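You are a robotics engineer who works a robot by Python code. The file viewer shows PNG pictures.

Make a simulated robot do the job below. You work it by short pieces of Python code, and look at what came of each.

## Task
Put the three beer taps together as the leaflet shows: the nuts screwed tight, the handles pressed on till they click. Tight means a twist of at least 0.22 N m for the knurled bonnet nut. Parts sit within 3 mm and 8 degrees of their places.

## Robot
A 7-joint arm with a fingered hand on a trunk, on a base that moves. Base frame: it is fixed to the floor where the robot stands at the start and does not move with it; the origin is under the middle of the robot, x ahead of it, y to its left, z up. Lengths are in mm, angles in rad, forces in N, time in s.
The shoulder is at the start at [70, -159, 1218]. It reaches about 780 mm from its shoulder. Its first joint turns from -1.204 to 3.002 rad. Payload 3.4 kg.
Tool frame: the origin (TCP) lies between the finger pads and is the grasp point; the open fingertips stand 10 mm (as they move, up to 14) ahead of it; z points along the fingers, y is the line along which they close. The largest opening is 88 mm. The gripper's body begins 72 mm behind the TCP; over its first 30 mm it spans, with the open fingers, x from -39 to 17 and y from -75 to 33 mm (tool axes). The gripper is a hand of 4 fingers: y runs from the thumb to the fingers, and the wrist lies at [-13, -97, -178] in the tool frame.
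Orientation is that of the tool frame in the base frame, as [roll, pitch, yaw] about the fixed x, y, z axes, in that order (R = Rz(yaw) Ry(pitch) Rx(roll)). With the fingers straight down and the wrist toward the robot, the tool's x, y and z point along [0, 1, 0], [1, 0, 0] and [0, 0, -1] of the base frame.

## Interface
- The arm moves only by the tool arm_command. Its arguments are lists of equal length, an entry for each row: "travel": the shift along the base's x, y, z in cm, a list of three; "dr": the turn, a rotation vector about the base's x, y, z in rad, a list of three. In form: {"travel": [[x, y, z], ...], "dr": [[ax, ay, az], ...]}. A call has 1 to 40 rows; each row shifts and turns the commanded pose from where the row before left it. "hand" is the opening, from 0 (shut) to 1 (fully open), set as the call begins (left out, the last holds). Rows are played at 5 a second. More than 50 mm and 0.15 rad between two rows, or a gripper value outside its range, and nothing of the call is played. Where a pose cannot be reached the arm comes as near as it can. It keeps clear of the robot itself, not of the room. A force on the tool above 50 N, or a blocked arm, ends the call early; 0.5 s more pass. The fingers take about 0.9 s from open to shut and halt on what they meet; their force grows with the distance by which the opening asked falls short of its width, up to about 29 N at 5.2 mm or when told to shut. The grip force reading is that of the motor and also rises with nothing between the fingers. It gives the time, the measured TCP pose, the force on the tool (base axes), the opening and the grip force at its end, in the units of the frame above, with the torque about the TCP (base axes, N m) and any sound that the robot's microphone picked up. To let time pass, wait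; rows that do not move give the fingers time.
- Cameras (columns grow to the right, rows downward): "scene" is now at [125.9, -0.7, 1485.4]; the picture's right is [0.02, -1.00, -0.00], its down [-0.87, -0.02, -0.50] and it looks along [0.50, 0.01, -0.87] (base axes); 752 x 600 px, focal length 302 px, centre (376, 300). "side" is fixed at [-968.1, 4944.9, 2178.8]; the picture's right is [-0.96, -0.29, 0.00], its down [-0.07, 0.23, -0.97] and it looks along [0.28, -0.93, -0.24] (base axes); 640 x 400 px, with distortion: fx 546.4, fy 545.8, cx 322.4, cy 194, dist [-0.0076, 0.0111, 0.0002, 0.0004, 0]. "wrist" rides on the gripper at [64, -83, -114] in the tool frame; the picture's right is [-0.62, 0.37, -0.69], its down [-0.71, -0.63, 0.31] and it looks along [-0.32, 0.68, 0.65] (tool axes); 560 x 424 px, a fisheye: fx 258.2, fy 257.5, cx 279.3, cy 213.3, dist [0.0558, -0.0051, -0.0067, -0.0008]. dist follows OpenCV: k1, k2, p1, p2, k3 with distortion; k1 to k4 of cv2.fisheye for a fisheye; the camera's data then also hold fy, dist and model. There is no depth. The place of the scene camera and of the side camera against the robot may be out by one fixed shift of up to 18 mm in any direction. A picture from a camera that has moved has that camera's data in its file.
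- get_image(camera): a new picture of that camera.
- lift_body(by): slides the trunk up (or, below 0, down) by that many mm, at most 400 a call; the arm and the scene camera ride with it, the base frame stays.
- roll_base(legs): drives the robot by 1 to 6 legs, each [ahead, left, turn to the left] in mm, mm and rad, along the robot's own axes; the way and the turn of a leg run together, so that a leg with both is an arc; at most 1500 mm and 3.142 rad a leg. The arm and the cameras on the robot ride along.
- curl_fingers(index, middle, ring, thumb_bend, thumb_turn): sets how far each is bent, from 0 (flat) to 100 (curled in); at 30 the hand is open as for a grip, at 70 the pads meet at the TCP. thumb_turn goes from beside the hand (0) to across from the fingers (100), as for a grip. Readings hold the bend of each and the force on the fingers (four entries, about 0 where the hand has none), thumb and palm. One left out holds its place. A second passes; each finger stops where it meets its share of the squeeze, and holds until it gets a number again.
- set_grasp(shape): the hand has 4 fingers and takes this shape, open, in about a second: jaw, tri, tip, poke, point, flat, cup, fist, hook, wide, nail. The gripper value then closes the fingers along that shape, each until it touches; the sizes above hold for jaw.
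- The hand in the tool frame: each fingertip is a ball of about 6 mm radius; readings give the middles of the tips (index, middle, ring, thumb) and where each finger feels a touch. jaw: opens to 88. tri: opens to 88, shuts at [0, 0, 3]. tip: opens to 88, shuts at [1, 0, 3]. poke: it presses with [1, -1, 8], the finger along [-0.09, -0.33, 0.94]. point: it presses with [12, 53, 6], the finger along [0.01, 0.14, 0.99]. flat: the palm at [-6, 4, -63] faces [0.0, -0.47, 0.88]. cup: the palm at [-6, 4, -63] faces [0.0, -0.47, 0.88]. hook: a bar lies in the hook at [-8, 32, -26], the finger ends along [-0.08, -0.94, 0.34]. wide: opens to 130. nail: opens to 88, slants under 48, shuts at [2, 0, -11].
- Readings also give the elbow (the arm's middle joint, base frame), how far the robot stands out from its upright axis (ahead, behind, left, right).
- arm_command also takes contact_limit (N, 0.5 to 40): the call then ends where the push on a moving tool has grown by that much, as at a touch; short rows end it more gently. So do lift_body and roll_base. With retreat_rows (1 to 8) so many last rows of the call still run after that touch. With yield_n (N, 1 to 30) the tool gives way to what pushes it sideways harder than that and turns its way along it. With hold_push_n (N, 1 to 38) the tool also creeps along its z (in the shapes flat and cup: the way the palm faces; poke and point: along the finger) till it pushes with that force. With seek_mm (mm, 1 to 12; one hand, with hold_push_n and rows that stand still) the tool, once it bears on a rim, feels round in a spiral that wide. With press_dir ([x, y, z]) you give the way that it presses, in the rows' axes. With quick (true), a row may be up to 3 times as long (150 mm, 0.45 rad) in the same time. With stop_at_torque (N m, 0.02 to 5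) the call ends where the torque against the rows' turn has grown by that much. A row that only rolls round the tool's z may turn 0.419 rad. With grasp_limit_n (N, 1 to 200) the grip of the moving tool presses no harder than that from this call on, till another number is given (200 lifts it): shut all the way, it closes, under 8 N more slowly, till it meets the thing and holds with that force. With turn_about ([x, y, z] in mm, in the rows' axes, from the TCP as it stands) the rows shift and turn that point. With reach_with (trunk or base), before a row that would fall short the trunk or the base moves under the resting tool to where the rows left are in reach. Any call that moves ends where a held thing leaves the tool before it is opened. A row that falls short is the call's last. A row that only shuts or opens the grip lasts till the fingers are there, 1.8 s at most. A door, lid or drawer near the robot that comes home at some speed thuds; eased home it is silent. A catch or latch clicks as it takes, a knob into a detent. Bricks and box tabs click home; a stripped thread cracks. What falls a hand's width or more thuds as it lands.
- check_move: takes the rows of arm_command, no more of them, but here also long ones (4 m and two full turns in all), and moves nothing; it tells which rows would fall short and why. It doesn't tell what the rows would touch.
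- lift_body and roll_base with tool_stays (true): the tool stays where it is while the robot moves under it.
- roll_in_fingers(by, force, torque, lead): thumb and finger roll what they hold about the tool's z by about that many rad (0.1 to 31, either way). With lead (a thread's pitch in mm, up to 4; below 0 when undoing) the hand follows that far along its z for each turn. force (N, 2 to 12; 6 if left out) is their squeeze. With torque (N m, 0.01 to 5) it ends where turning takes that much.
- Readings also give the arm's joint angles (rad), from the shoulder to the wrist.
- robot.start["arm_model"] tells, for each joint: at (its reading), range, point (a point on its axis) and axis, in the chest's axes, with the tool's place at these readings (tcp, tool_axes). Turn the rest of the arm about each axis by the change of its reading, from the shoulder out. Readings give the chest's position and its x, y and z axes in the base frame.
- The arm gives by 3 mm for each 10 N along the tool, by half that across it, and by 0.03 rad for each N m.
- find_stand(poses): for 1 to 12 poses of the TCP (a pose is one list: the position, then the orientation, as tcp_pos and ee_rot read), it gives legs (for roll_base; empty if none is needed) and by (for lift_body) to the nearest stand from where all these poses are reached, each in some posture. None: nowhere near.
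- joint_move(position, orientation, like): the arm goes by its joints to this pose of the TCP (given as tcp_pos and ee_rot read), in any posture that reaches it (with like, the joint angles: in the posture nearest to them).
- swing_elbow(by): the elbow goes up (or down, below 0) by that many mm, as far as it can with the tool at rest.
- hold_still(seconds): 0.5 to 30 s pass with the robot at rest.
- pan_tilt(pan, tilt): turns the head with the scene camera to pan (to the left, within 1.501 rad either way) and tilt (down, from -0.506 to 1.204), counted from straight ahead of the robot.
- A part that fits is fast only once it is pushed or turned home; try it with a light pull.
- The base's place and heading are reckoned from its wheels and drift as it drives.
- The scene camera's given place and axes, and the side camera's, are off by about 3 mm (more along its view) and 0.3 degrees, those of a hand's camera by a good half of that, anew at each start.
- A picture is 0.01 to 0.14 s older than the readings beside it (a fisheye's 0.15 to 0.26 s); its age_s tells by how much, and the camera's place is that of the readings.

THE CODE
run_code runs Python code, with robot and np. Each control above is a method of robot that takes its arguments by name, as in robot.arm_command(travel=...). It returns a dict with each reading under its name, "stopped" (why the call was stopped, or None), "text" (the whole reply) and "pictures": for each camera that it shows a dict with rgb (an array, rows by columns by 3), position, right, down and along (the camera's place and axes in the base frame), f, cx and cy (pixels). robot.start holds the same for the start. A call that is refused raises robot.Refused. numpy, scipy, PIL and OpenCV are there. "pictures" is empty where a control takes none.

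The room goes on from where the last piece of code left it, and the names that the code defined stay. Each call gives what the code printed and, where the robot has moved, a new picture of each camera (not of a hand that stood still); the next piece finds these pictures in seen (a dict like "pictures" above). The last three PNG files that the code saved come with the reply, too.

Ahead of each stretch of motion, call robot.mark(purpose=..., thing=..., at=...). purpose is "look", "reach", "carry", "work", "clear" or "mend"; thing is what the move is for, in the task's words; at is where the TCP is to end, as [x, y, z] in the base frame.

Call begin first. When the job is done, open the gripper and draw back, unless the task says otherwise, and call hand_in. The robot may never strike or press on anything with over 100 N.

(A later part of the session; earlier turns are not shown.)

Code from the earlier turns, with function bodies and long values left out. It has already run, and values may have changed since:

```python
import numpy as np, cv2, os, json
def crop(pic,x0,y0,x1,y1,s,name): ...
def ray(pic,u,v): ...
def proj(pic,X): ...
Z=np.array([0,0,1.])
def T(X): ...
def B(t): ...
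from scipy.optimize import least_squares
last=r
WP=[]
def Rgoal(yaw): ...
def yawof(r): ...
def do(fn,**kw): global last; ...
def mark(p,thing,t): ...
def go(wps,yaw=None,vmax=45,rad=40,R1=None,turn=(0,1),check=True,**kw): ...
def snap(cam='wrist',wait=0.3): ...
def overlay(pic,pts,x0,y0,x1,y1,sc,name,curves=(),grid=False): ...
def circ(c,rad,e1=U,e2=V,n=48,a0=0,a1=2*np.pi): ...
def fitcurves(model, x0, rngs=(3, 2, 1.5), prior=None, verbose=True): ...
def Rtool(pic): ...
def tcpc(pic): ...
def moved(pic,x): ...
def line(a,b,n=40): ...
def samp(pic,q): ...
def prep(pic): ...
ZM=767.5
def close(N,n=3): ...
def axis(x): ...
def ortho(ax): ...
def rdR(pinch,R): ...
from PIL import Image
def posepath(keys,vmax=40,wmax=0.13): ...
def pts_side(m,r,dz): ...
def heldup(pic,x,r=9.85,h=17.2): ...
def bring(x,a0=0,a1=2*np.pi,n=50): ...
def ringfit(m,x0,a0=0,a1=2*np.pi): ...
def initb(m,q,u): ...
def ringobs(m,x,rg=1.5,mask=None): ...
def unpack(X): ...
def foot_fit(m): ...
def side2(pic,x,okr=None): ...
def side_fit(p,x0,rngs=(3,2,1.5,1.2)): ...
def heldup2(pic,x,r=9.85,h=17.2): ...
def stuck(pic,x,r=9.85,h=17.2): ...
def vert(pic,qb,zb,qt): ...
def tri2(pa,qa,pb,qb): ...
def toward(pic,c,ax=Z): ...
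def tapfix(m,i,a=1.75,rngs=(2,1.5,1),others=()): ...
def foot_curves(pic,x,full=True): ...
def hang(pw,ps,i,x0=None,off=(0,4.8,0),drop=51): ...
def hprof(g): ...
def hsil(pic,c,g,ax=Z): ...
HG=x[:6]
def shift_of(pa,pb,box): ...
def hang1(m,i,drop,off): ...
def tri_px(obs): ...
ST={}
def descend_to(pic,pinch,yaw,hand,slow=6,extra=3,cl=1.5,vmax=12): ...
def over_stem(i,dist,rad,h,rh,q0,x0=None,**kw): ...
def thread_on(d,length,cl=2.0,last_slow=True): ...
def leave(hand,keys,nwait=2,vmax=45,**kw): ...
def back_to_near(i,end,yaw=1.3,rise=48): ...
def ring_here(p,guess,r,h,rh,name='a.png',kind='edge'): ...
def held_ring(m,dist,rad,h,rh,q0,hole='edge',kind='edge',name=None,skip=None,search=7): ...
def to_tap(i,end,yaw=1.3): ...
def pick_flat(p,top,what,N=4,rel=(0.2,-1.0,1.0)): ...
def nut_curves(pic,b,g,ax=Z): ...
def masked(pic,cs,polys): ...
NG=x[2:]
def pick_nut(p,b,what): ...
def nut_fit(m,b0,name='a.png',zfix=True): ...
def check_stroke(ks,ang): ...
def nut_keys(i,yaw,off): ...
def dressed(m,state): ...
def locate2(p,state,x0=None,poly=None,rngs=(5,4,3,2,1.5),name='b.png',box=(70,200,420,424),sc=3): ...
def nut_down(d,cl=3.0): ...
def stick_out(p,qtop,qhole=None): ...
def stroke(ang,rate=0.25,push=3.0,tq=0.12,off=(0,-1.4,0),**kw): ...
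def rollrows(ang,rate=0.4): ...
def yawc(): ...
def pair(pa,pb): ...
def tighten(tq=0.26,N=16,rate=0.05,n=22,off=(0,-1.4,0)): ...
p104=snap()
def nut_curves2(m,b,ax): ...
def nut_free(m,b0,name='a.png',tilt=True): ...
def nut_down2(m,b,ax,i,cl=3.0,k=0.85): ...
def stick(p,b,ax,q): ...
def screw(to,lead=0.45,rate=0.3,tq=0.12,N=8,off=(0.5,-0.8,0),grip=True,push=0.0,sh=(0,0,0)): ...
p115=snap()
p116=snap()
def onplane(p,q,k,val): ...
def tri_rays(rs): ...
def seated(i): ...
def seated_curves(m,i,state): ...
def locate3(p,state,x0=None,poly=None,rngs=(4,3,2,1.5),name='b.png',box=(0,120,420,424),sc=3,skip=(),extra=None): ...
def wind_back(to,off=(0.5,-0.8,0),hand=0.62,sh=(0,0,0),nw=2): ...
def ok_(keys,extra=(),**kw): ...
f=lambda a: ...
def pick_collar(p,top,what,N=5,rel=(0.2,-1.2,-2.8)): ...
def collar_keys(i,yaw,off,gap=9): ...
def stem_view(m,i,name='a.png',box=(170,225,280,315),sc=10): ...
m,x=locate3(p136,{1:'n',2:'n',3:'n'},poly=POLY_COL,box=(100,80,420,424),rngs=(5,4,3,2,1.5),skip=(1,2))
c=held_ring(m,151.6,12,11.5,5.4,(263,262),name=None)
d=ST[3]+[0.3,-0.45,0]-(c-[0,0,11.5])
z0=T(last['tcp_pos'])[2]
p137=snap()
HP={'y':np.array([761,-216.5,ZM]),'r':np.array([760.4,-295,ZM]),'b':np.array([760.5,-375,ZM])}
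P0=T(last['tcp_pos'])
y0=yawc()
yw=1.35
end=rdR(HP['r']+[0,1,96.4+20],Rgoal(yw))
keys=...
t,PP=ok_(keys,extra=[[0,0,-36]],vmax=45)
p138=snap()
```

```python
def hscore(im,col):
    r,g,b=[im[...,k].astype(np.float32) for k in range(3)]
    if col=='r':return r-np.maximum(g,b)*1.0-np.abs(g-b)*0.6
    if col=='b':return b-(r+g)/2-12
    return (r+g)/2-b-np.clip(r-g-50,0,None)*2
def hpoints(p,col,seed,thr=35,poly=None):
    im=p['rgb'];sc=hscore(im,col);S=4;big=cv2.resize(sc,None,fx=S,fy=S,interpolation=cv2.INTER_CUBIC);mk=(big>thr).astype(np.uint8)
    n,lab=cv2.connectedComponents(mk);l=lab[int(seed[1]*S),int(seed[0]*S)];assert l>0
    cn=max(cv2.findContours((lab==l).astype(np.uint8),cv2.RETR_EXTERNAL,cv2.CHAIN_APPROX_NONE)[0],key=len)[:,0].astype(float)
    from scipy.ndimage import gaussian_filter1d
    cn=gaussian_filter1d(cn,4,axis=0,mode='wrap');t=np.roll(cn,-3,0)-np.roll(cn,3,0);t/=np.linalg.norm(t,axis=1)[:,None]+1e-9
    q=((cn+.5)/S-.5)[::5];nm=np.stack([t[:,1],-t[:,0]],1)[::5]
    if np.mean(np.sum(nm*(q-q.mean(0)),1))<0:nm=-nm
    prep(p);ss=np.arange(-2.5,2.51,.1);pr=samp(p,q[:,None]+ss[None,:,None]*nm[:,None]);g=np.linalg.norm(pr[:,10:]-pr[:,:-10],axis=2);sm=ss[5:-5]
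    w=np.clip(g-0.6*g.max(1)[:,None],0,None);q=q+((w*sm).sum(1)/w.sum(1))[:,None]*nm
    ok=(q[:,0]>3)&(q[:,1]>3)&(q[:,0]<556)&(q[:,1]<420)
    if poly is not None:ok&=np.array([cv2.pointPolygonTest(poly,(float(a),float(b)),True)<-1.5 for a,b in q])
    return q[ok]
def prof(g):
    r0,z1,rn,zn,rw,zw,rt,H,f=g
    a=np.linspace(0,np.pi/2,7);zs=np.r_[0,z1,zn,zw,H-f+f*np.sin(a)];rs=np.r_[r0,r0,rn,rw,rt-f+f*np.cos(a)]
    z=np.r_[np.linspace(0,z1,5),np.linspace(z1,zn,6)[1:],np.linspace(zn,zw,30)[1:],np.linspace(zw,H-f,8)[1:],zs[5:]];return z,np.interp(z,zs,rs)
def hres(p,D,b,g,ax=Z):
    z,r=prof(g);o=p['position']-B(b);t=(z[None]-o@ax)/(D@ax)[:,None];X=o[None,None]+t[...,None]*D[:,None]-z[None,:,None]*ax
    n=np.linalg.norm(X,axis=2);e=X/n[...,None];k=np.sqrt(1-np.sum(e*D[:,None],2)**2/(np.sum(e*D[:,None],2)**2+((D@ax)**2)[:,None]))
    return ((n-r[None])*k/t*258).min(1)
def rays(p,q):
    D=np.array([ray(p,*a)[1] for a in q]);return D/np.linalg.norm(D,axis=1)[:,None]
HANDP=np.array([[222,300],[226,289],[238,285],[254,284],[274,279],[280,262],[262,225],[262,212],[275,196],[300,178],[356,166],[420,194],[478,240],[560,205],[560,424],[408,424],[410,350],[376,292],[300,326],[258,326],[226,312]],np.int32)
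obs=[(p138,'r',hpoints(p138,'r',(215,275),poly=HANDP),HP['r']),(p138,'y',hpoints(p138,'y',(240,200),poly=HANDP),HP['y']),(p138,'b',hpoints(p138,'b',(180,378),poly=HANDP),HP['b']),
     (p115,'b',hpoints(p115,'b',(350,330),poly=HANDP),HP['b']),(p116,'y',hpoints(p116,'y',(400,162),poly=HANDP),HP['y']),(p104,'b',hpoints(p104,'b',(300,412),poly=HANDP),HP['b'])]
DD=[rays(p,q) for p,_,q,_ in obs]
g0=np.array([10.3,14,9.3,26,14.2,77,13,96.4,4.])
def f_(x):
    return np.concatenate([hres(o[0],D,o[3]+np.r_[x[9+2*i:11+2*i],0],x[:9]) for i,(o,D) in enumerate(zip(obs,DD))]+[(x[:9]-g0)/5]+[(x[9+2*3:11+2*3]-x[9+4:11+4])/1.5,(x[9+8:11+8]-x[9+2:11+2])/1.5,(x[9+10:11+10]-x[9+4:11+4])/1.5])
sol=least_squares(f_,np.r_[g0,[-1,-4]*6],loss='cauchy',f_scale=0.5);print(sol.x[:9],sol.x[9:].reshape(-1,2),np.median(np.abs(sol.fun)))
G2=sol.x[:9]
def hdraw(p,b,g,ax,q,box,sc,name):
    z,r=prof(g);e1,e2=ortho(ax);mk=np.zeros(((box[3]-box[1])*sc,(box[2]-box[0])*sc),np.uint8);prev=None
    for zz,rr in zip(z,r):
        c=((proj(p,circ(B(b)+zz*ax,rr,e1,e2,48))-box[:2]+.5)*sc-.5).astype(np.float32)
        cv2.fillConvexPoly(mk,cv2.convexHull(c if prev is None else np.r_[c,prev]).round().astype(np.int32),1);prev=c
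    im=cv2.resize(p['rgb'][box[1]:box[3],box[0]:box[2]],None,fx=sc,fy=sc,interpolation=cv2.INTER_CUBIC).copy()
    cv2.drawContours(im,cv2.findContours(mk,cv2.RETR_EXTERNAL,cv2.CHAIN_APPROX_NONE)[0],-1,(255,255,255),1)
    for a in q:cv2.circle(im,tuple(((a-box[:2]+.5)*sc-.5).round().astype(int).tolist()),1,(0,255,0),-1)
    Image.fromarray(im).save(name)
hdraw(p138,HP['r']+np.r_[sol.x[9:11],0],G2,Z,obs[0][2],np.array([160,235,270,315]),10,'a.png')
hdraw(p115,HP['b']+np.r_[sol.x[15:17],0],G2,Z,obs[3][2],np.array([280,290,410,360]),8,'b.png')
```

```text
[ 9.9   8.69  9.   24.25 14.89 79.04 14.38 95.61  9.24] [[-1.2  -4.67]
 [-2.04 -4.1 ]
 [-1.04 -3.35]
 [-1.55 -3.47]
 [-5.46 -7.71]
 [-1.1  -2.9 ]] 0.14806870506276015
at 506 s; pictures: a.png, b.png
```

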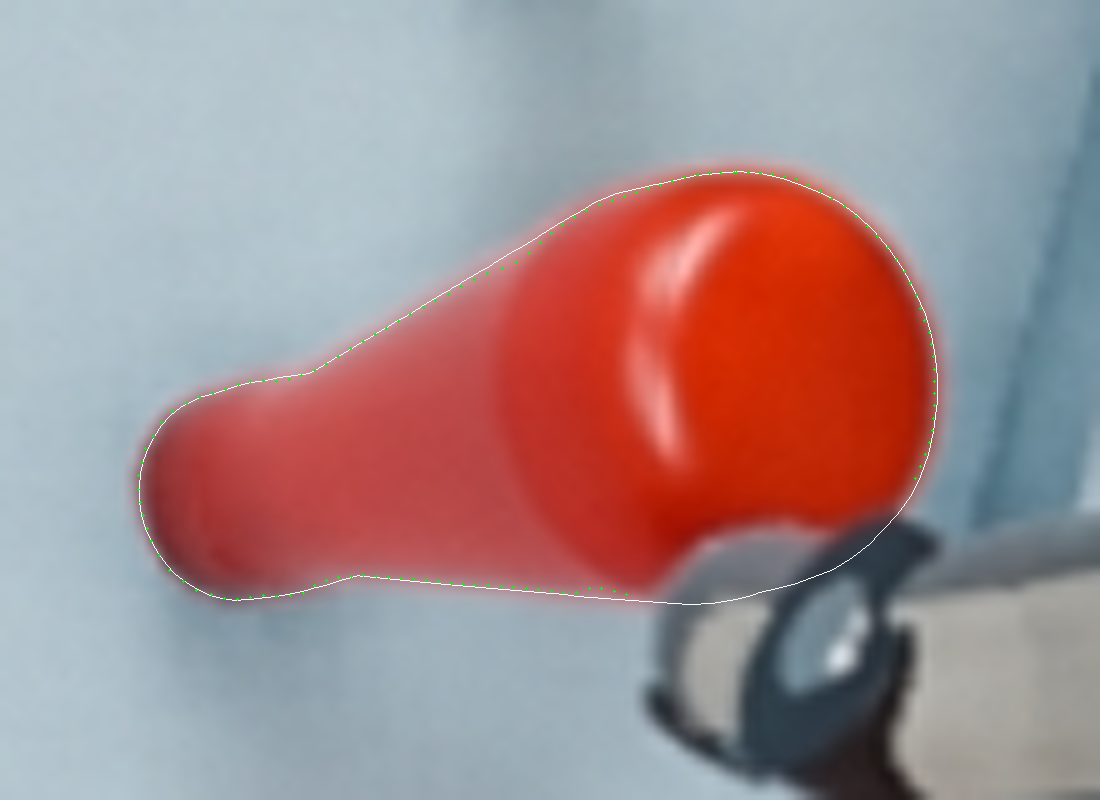

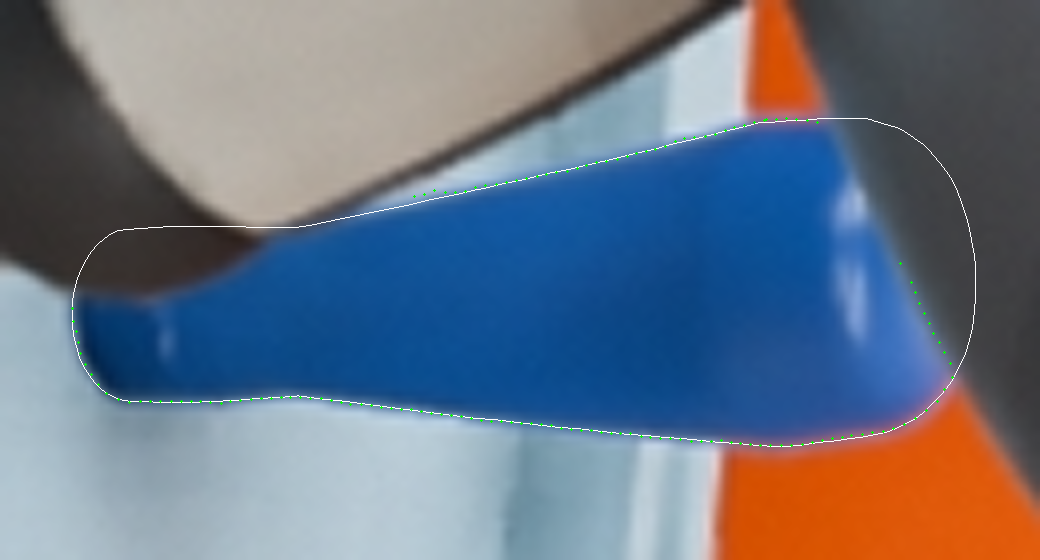

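```python
def hfit(p,col,b0,ax0=Z,free='uv',seed=None,poly=None,name='a.png',box=(175,225,315,310),sc=8,g=None,zs=4.,q=None):
    g=G2 if g is None else g
    if q is None:q=hpoints(p,col,proj(p,B(b0)+ax0*45) if seed is None else seed,poly=HANDP if poly is None else poly)
    D=rays(p,q);e1,e2=ortho(ax0);piv=B(b0)+ax0*80
    def pose(x):
        ax=ax0+(x[3]*e1+x[4]*e2)/80*('t' in free);ax=ax/np.linalg.norm(ax);c=piv+B(np.r_[x[:2],x[2]*('z' in free)]);return T(c-ax*80),ax
    f=lambda x:np.r_[hres(p,D,*pose(x)[:1],g,pose(x)[1]),x[2]/zs,x[3:]/50]
    x=least_squares(f,np.zeros(5),loss='soft_l1',f_scale=1.0).x;sol=least_squares(f,x,loss='cauchy',f_scale=0.35);b,ax=pose(sol.x)
    R=Rtool(p);print('handle bottom',b.round(2),'axis',np.degrees(T(ax)[:2]).round(2),'grip pt (tool)',(R.T@(B(b)+ax*81-B(tcpc(p)))).round(2),'bottom (tool)',(R.T@(B(b)-B(tcpc(p)))).round(2),'med px %.2f n %d'%(np.median(np.abs(sol.fun)),len(q)))
    if name:hdraw(p,b,g,ax,q,np.array(box),sc,name)
    return b,ax
def pick_handle(p,b,what,N=16,h=82.0):
    P0=T(last['tcp_pos']);tgt=b+[0,0,h]-T(Rtool(p)@np.array([0.0,-1.8,0]));d=tgt-tcpc(p);mark('reach',what,P0+d)
    go([P0+[d[0],d[1],d[2]*.3],P0+d],vmax=11,rad=6)
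    close(N)
b,_=hfit(p138,'r',HP['r']+[-1.2,-4.7,0],name=None)
pick_handle(p138,b,'red handle')
p139=snap()
HELDP=np.array([[228,292],[231,280],[242,273],[256,273],[276,276],[284,262],[292,245],[284,240],[270,243],[256,236],[255,220],[275,196],[300,178],[356,166],[420,194],[478,240],[560,205],[560,424],[408,424],[410,350],[376,292],[300,326],[258,318],[230,304]],np.int32)
crop(p139,175,205,325,325,7,'b.png')
b1,ax1=hfit(p139,'r',b,free='uvt',poly=HELDP)
```

```text
handle bottom [ 759.18 -299.68  767.5 ] axis [0. 0.] grip pt (tool) [-1.61 -4.92 34.2 ] bottom (tool) [ -1.99  -4.72 115.2 ] med px 0.15 n 127
t507.2 T [ 761.32 -300.1   852.1 ] yaw 1.347 tilt [0.004, -0.002] F [ 0.03 -1.26 -0.3 ] M [-0.01, 0.0, 0.02] open 45.9 grip 0.1 [0.0, 0.0, 0.0, 0.1, 0.1, 0.1] stop: None
   | joints allow a turn about the tool's z of: [0.698, -0.175]
t509.1 T [ 761.27 -300.29  852.5 ] yaw 1.347 tilt [0.002, -0.002] F [-0.45  0.24  0.  ] M [0.01, 0.01, 0.01] open 22.6 grip 16.5 [7.6, 7.0, 0.0, 0.0, 14.4, 0.0] stop: None
   | mean force: [0.03, 0.15, 0.21]
   | touch: [[6.1, 14.0, 2.6], [-6.6, 14.0, 2.5], -, [0.1, -15.8, 2.8]]
   | joints allow a turn about the tool's z of: [0.698, -0.175]
   tips [[6.8, 15.7, 3.1], [-8.3, 17.5, 2.8], [-21.0, -5.3, -51.6], [0.3, -19.4, 1.9]]
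handle bottom [ 761.14 -296.89  767.51] axis [ 0.6  -0.67] grip pt (tool) [-0.39 -0.88  0.62] bottom (tool) [ 0.81  0.06 81.6 ] med px 0.17 n 99
at 509 s; pictures: scene, wrist, side, b.png, a.png
```

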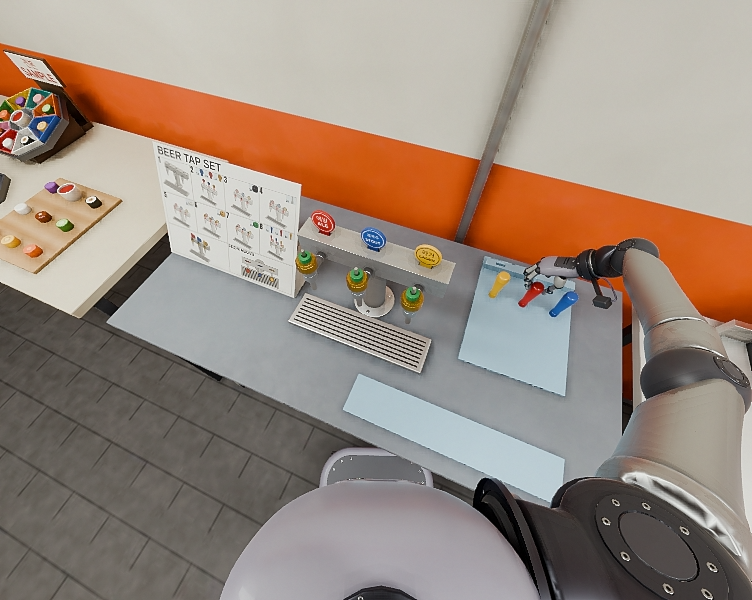

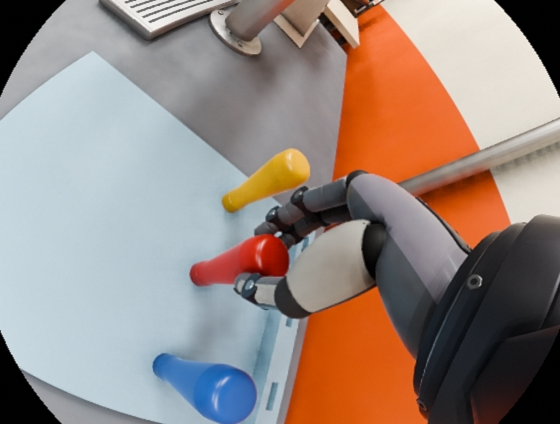

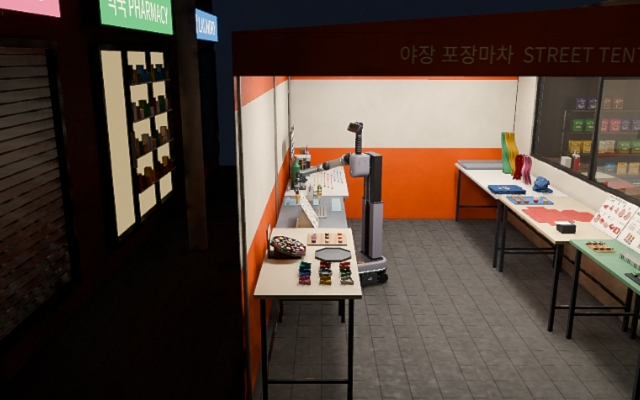

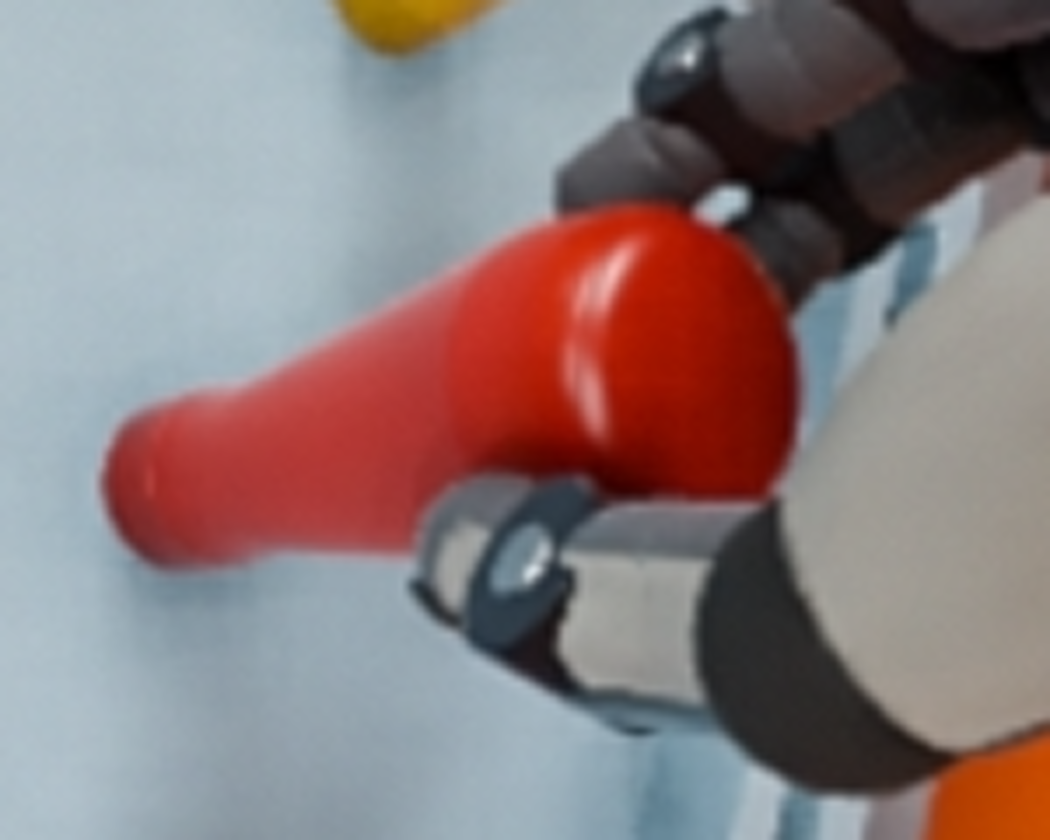

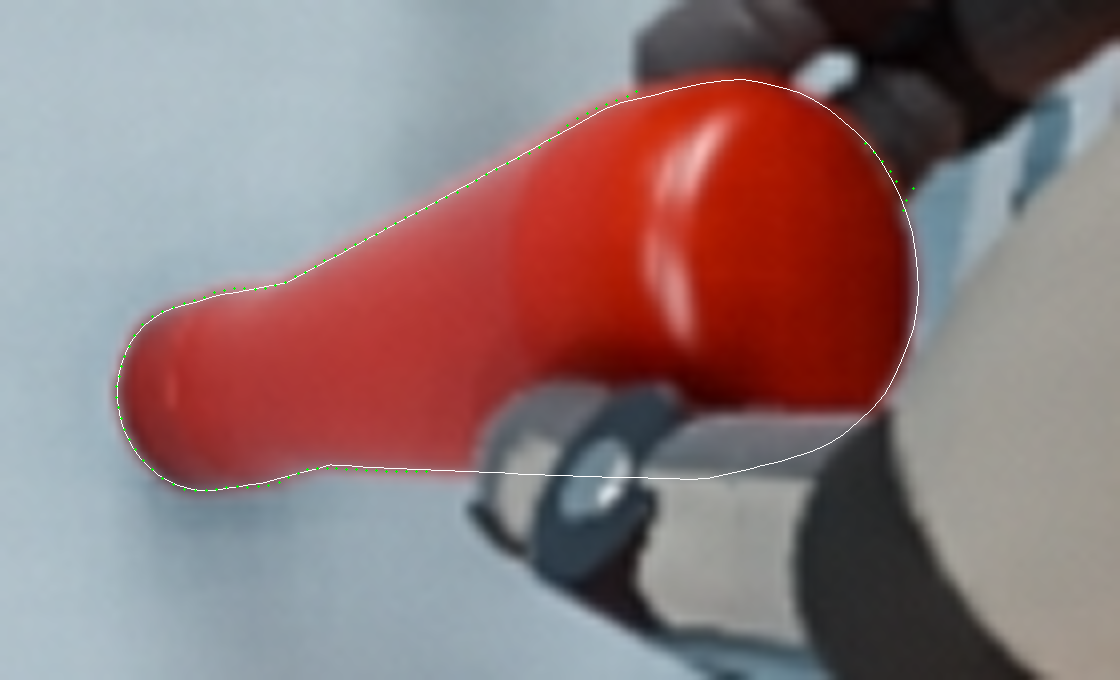

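```python
HELDP=np.array([[228,292],[231,280],[242,273],[256,273],[276,275],[286,272],[294,262],[296,247],[284,245],[276,232],[268,232],[262,237],[254,236],[255,220],[275,196],[300,178],[356,166],[420,194],[478,240],[560,205],[560,424],[408,424],[410,350],[376,292],[300,326],[258,318],[230,304]],np.int32)
b1,ax1=hfit(p139,'r',b1,free='uvt',poly=HELDP,name=None)
b2,ax2=hfit(p139,'r',b1,free='uvzt',poly=HELDP,zs=10)
b3,ax3=hfit(p139,'r',b1,free='uvz',poly=HELDP,zs=10,name=None)
hfit(p138,'r',b,free='uvz',zs=10,name=None);hfit(p138,'r',b,free='uvzt',zs=10,name=None)
def handle_keys(i,yaw,off,gap=12):
    P0=T(last['tcp_pos']);y0=yawof(last);Rt=Rgoal(yaw);end=rdR(ST[i]+[0.3,-1.5,gap]-T(Rt@off),Rt)
    ks=[(P0+[-3,1,40],y0,0),((P0[0]-75,P0[1]+45,975),y0,0),((590,-150,1085),yaw,0)]
    if i==1:ks+=[((548,-25,1132),yaw,0),((543,110,1136),yaw,0)]
    if i==2:ks+=[((552,-30,1132),yaw,0)]
    if i==3:ks[-1]=((592,-155,1085),yaw,0)
    return ks+[(end+[0,-24,14],yaw,0),(end,yaw,0)]
for yw in (1.35,1.1,1.6):
    ks=handle_keys(1,yw,np.array([1,-1,81.]));t,PP=ok_(ks,extra=[[0,0,-17]]*2,vmax=42);print(yw,t)
print(PP.round(0).tolist())
```

```text
handle bottom [ 761.19 -296.91  767.52] axis [ 0.34 -0.79] grip pt (tool) [-0.12 -1.13  0.61] bottom (tool) [ 0.76  0.05 81.59] med px 0.18 n 112
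handle bottom [ 760.89 -297.13  768.43] axis [ 0.06 -1.17] grip pt (tool) [ 0.4  -2.03 -0.29] bottom (tool) [ 1.   -0.23 80.69] med px 0.15 n 112
handle bottom [ 761.93 -297.11  766.89] axis [0. 0.] grip pt (tool) [-0.17 -0.17  1.23] bottom (tool) [-0.01  0.03 82.23] med px 0.33 n 112
handle bottom [ 759.61 -299.31  766.68] axis [0. 0.] grip pt (tool) [-1.94 -4.46 35.02] bottom (tool) [ -2.32  -4.27 116.02] med px 0.11 n 127
handle bottom [ 759.84 -299.16  765.11] axis [0.54 0.5 ] grip pt (tool) [-2.73 -3.39 36.59] bottom (tool) [ -2.53  -4.06 117.59] med px 0.10 n 127
1.35 every row is in reach
1.1 every row is in reach
1.6 every row is in reach
[[761.0, -300.0, 852.0], [761.0, -300.0, 869.0], [756.0, -298.0, 901.0], [734.0, -286.0, 934.0], [706.0, -268.0, 959.0], [678.0, -249.0, 982.0], [652.0, -229.0, 1008.0], [630.0, -207.0, 1034.0], [609.0, -182.0, 1060.0], [592.0, -153.0, 1083.0], [576.0, -120.0, 1102.0], [563.0, -84.0, 1117.0], [552.0, -46.0, 1128.0], [545.0, -6.0, 1135.0], [541.0, 35.0, 1138.0], [541.0, 77.0, 1138.0], [544.0, 118.0, 1136.0], [549.0, 158.0, 1129.0], [550.0, 183.0, 1118.0], [550.0, 195.0, 1111.0]]
at 509 s; pictures: scene, wrist, side, a.png
```

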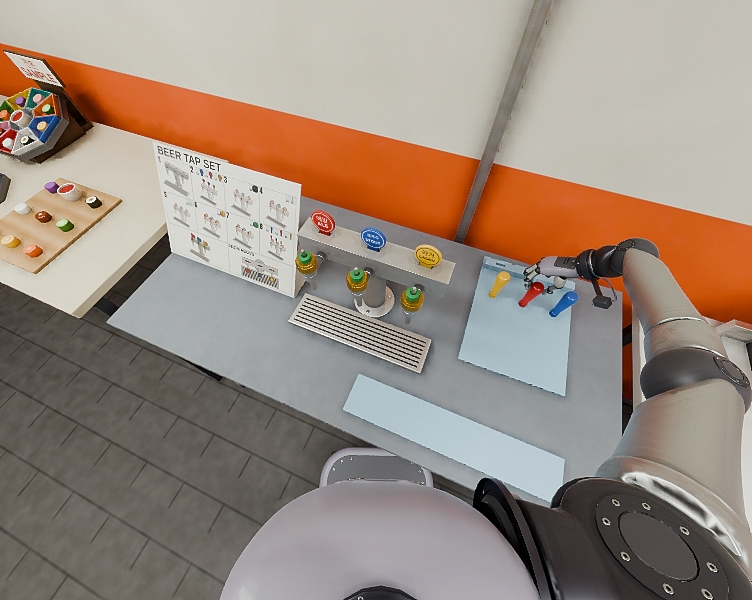

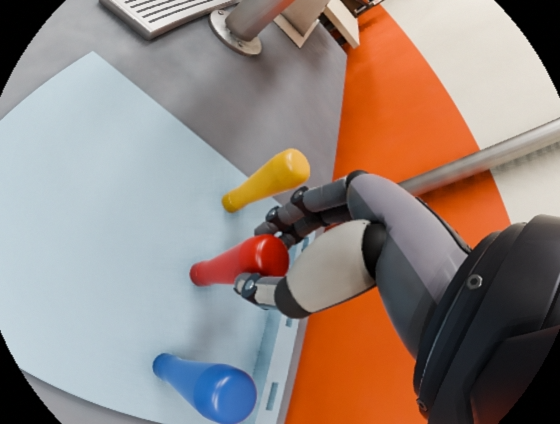

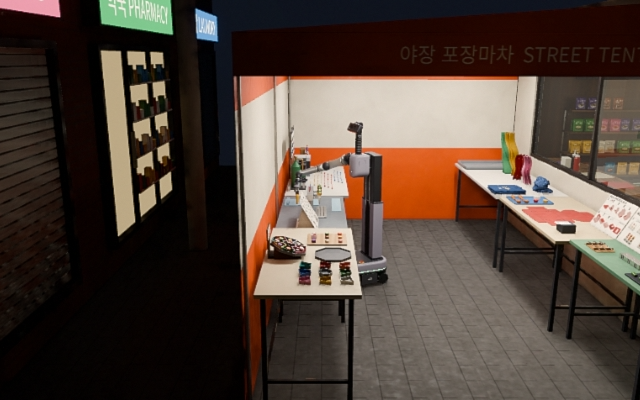

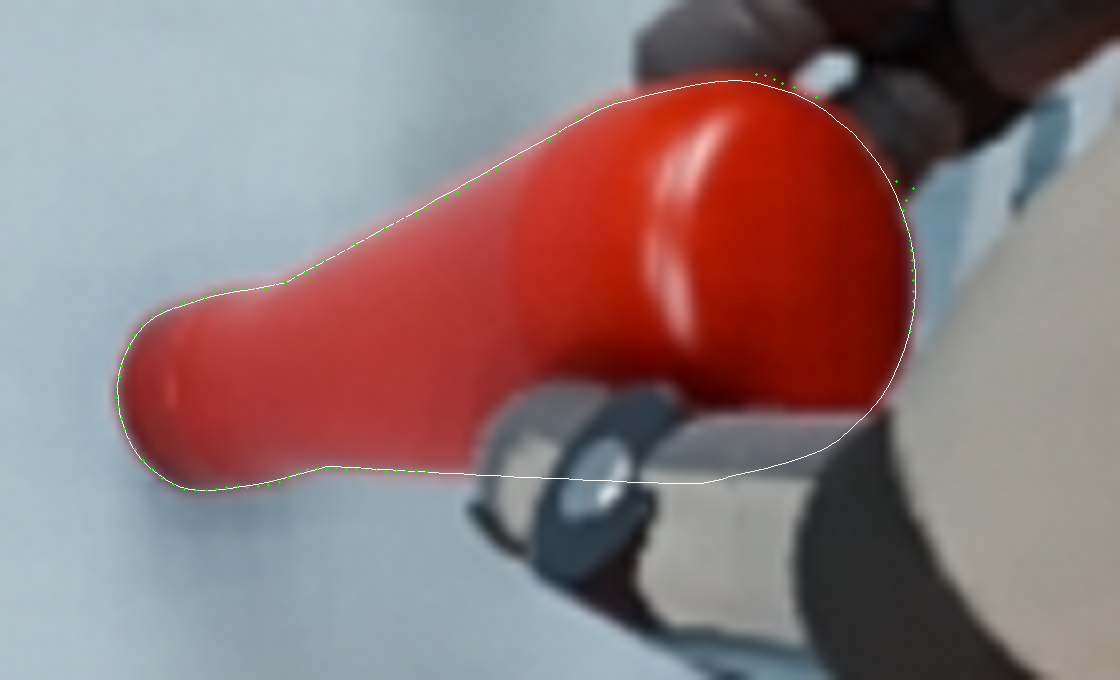

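```python
ks=handle_keys(1,1.35,np.array([1,-0.5,80.8]));tr,dr,PP=posepath(ks,vmax=40)
mark('carry','red handle to tap 1',ks[-1][0]+[0,0,-25])
do('arm_command',travel=tr,dr=dr)
p140=snap();crop(p140,130,200,320,330,6,'b.png')
```

```text
t513.6 T [ 549.32  195.02 1111.7 ] yaw 1.347 tilt [0.001, -0.004] F [-0.06 -0.19 -0.4 ] M [0.02, 0.0, -0.01] open 22.0 grip 15.7 [7.1, 7.0, 0.1, 0.1, 14.0, 0.1] stop: None
   | touch: [[5.9, 12.7, 4.3], [-7.3, 14.1, 4.0], -, [-0.1, -15.2, 3.1]]
   | joints allow a turn about the tool's z of: [1.92, -1.222]
at 514 s; pictures: scene, wrist, side, b.png
```

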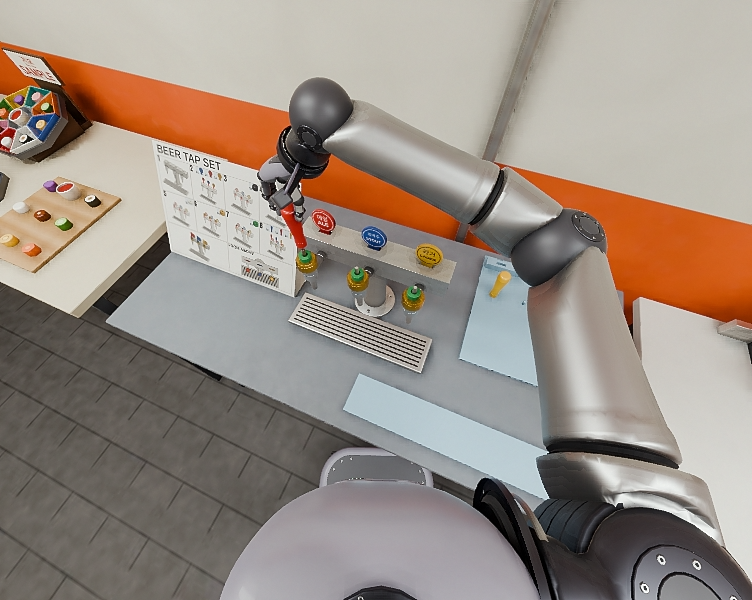

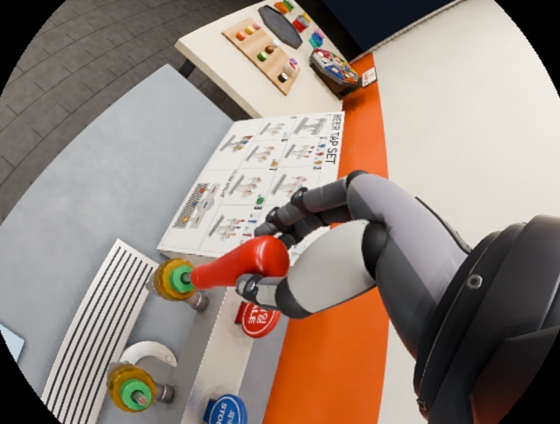

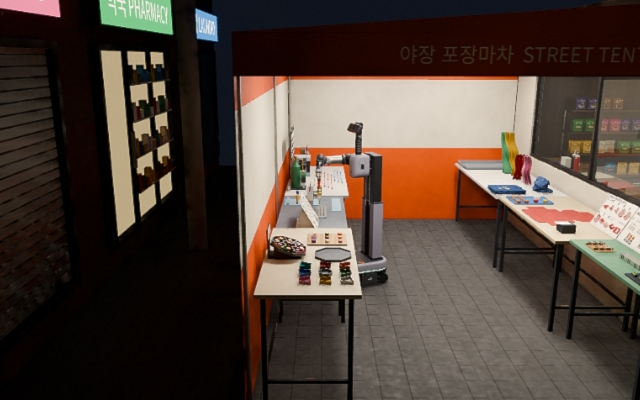

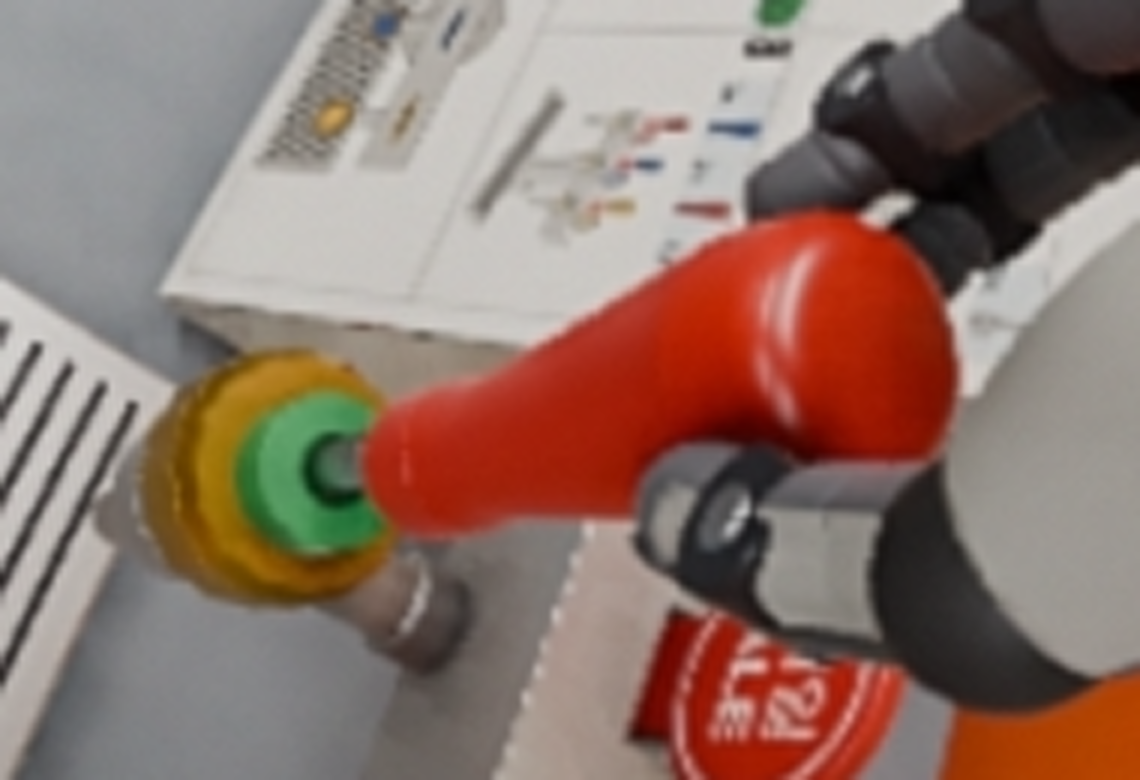

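```python
POLY_H=np.array([[188,276],[192,265],[212,260],[248,236],[255,220],[275,196],[300,178],[356,166],[420,194],[478,240],[560,205],[560,424],[408,424],[410,350],[376,292],[300,326],[258,318],[232,300],[230,290],[196,292]],np.int32)
m,x=locate3(p140,{1:'n',2:'n',3:'n'},poly=POLY_H,box=(90,230,300,424),sc=5,rngs=(4,3,2,1.5))
b0=tcpc(m)+T(Rtool(m)@np.array([1,-0.3,80.8]))
bh,axh=hfit(m,'r',b0,free='uvzt',poly=HELDP,zs=3,name='c.png')
print('foot to stem top',ST[1]-bh)
stem_view(m,1,box=(140,245,230,315),sc=12)
s=snap('scene',0)
```

```text
fit [-2.63 -3.    0.61  0.01 -0.01  0.  ] med px 0.28
corr [-2.63 -3.    0.61] [ 3.65 -9.1   0.05] pinch [ 548.17  195.78 1110.01]
handle bottom [ 549.65  193.31 1029.42] axis [-1.44  0.18] grip pt (tool) [ 0.05 -2.28 -0.38] bottom (tool) [-1.15 -2.21 80.61] med px 0.16 n 113
foot to stem top [ -1.54   3.5  -14.14]
at 514 s; pictures: b.png, c.png, a.png
```

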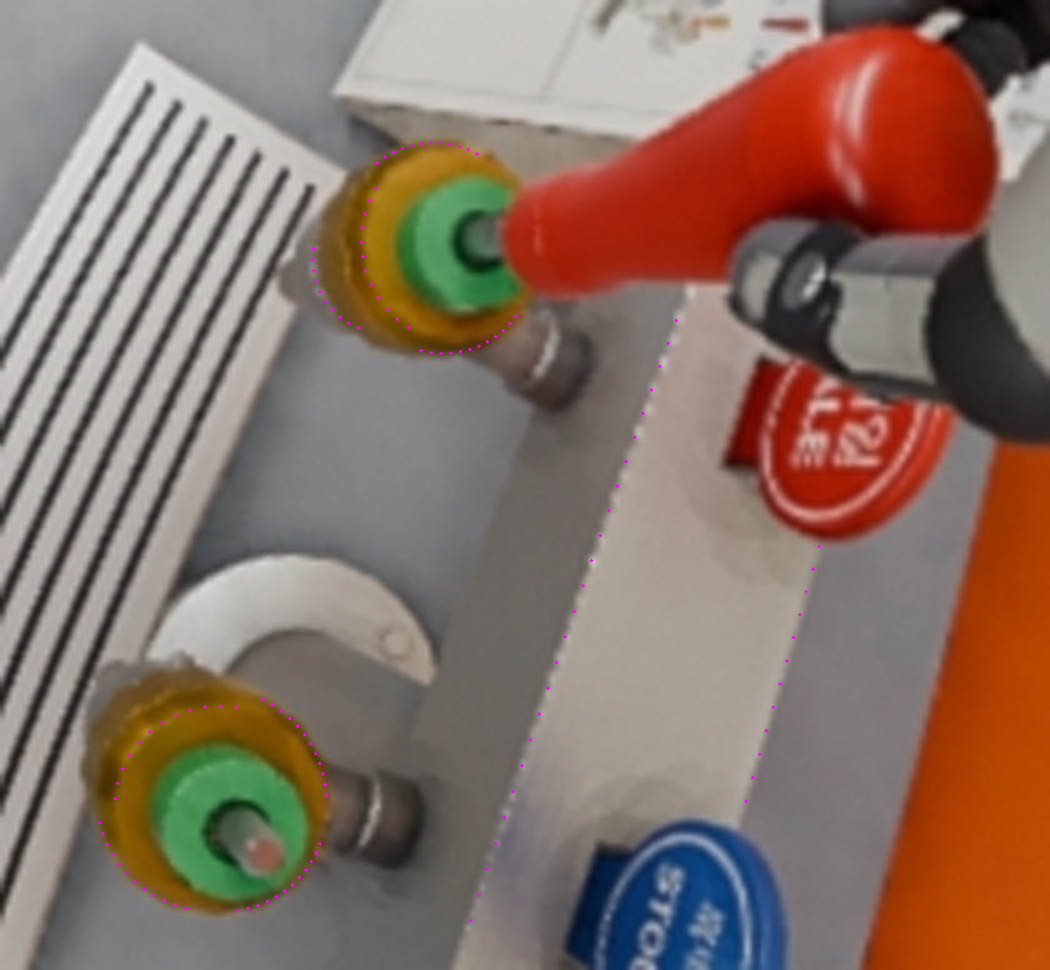

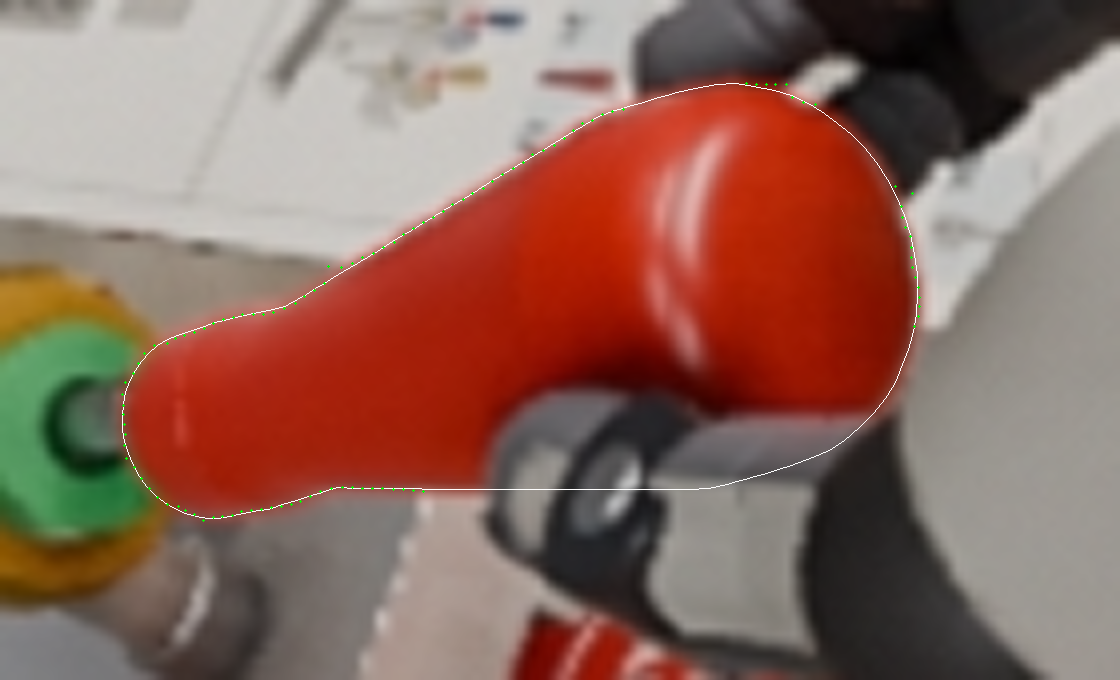

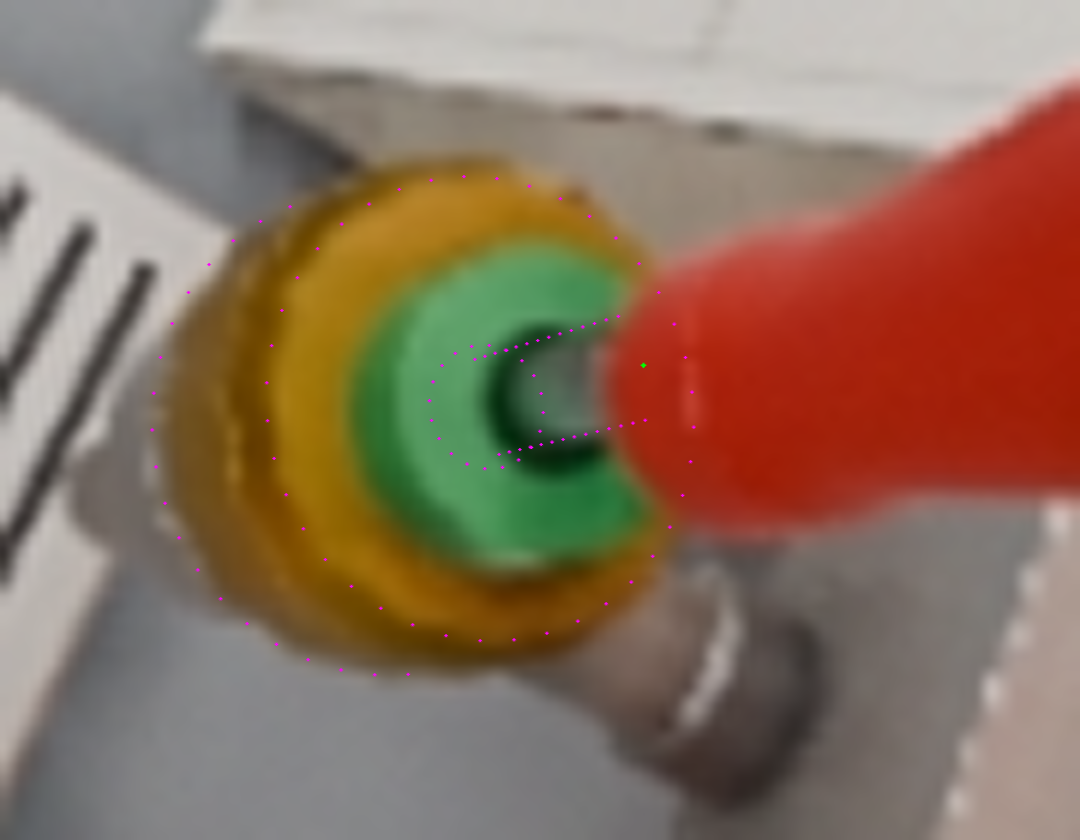

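```python
def blobc(p,score,box,thr0,thr1):
    x0,y0,x1,y1=box;sc=score(p['rgb'][y0:y1,x0:x1].astype(np.float32));w=np.clip((sc-thr0)/(thr1-thr0),0,1);yy,xx=np.mgrid[y0:y1,x0:x1];return np.array([(w*xx).sum(),(w*yy).sum()])/w.sum()
def scene_check(s,i,col,bh,axh,name='a.png'):
    prep(s)
    def cs(x,m0):
        o=[]
        for j in(1,2,3):
            c=B(seated(j));d,s_=toward(m0,c);D=np.linalg.norm((m0['position']-c)[:2]);a=np.arccos(NG[0]/D)
            o.append((circ(c,NG[0]-.1,d,s_,14,-1.4,1.4),'edge'))
            for sg in(1,-1):
                e=c+(NG[0]-.1)*(np.cos(a)*d+sg*np.sin(a)*s_);o.append((line(e+2*Z,e+16*Z,5),'edge'))
            o.append((circ(c+NG[3]*Z,12,d,s_,10,-1.3,1.3),'edge'))
        return o
    x=np.zeros(3)
    for rg in((4,3,2),(1.5,1,1)):
        m0=moved(s,x);C=cs(x,m0);x=fitcurves(lambda x:[(moved(s,x),c,k) for c,k in C],x,rngs=rg,prior=lambda x:x/30,verbose=False)
    ms=moved(s,x);q=proj(ms,B(bh)+axh*40);pts=hpoints(ms,col,q,thr=45);D=rays(ms,pts);z=proj(ms,B(bh)+axh*55)
    keep=pts[:,1]>z[1]
    if col=='r':keep&=np.abs(hres(ms,D,bh,G2,axh))<2
    pts=pts[keep];D=D[keep];o,dd=ray(ms,*proj(ms,B(bh)));e1=np.cross(dd,Z);e1/=np.linalg.norm(e1);e2=np.cross(e1,dd);e2/=np.linalg.norm(e2)
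    sol=least_squares(lambda y:hres(ms,D,bh+T(y[0]*e1+y[1]*e2),G2,axh)*302/258-y[2],np.zeros(3),loss='cauchy',f_scale=.3)
    print('scene corr',x.round(1),'foot shift across',sol.x[0].round(2),T(e1).round(2),'up',sol.x[1].round(2),T(e2).round(2),'bias',sol.x[2].round(2),len(pts))
    qb=proj(ms,B(bh)).astype(int);box=np.array([qb[0]-30,qb[1]-40,qb[0]+30,qb[1]+35]);hdraw(ms,bh,G2,axh,np.r_[pts,np.concatenate([proj(ms,c) for c,k in C])],box,14,name);return ms,sol.x,e1,e2
ms,y,e1,e2=scene_check(s,1,'r',bh,axh)
```

```text
scene corr [ 2.3  4.2 -7.3] foot shift across -2.01 [ 0.67 -0.75  0.  ] up 0.41 [0.55 0.49 0.67] bias -0.01 44
at 514 s; pictures: a.png
```

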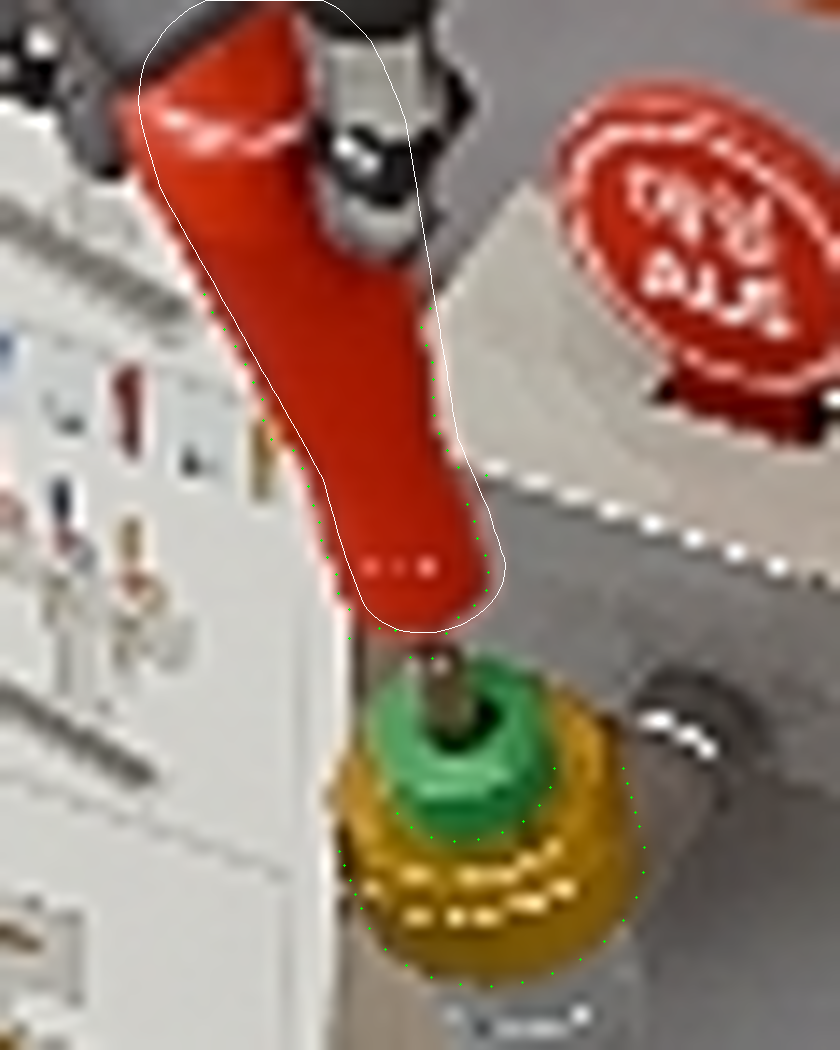

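```python
def scene_check(s,i,col,bh,axh,x0=(2.3,4.2,-7.3),name='a.png'):
    prep(s);m0=moved(s,np.array(x0));c=B(seated(i));o,dd=ray(m0,*proj(m0,B(bh)));e1=np.cross(dd,Z);e1/=np.linalg.norm(e1);e2=np.cross(e1,dd);e2/=np.linalg.norm(e2)
    d,s_=toward(m0,c);D=np.linalg.norm((m0['position']-c)[:2]);a=np.arccos(NG[0]/D);C=[(circ(c,NG[0]-.1,d,s_,18,-1.45,1.45),'edge')]
    for sg in(1,-1):
        e=c+(NG[0]-.1)*(np.cos(a)*d+sg*np.sin(a)*s_);C.append((line(e+2*Z,e+16*Z,6),'edge'))
    C.append((circ(c+NG[1]*Z,NG[0]-.3,d,s_,8,-.5,.5),'bright'));C.append((circ(c+NG[3]*Z,NG[2]-.3,d,s_,8,-.5,.5),'bright'))
    mv=lambda y:moved(m0,T(y[0]*e1+y[1]*e2))
    y=fitcurves(lambda y:[(mv(y),c_,k) for c_,k in C],np.zeros(2),rngs=(2,1.5,1,1),verbose=False);ms=mv(y)
    q=proj(ms,B(bh)+axh*40);pts=hpoints(ms,col,q,thr=45);D=rays(ms,pts);z=proj(ms,B(bh)+axh*55)
    keep=(pts[:,1]>z[1])&(np.abs(hres(ms,D,bh,G2,axh))<2);pts=pts[keep];D=D[keep]
    sol=least_squares(lambda y:hres(ms,D,bh+T(y[0]*e1+y[1]*e2),G2,axh)*302/258-y[2],np.zeros(3),loss='cauchy',f_scale=.3)
    print('cam',y.round(2),'foot shift across',sol.x[0].round(2),T(e1).round(2),'up',sol.x[1].round(2),T(e2).round(2),'bias',sol.x[2].round(2),len(pts))
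    st=[line(c+NG[3]*Z+12*Z+sg*4*s_,B(ST[i])+sg*4*s_,6) for sg in(1,-1)]
    qb=proj(ms,B(bh)).astype(int);box=np.array([qb[0]-22,qb[1]-22,qb[0]+26,qb[1]+36]);hdraw(ms,bh,G2,axh,np.r_[pts,np.concatenate([proj(ms,c_) for c_,k in C]+[proj(ms,c_) for c_ in st])],box,18,name);return ms,sol.x,e1,e2
ms,y,e1,e2=scene_check(s,1,'r',bh,axh)
```

```text
cam [ 0.36 -0.03] foot shift across -1.62 [ 0.67 -0.75  0.  ] up 0.39 [0.55 0.49 0.67] bias -0.01 44
at 514 s; pictures: a.png
```

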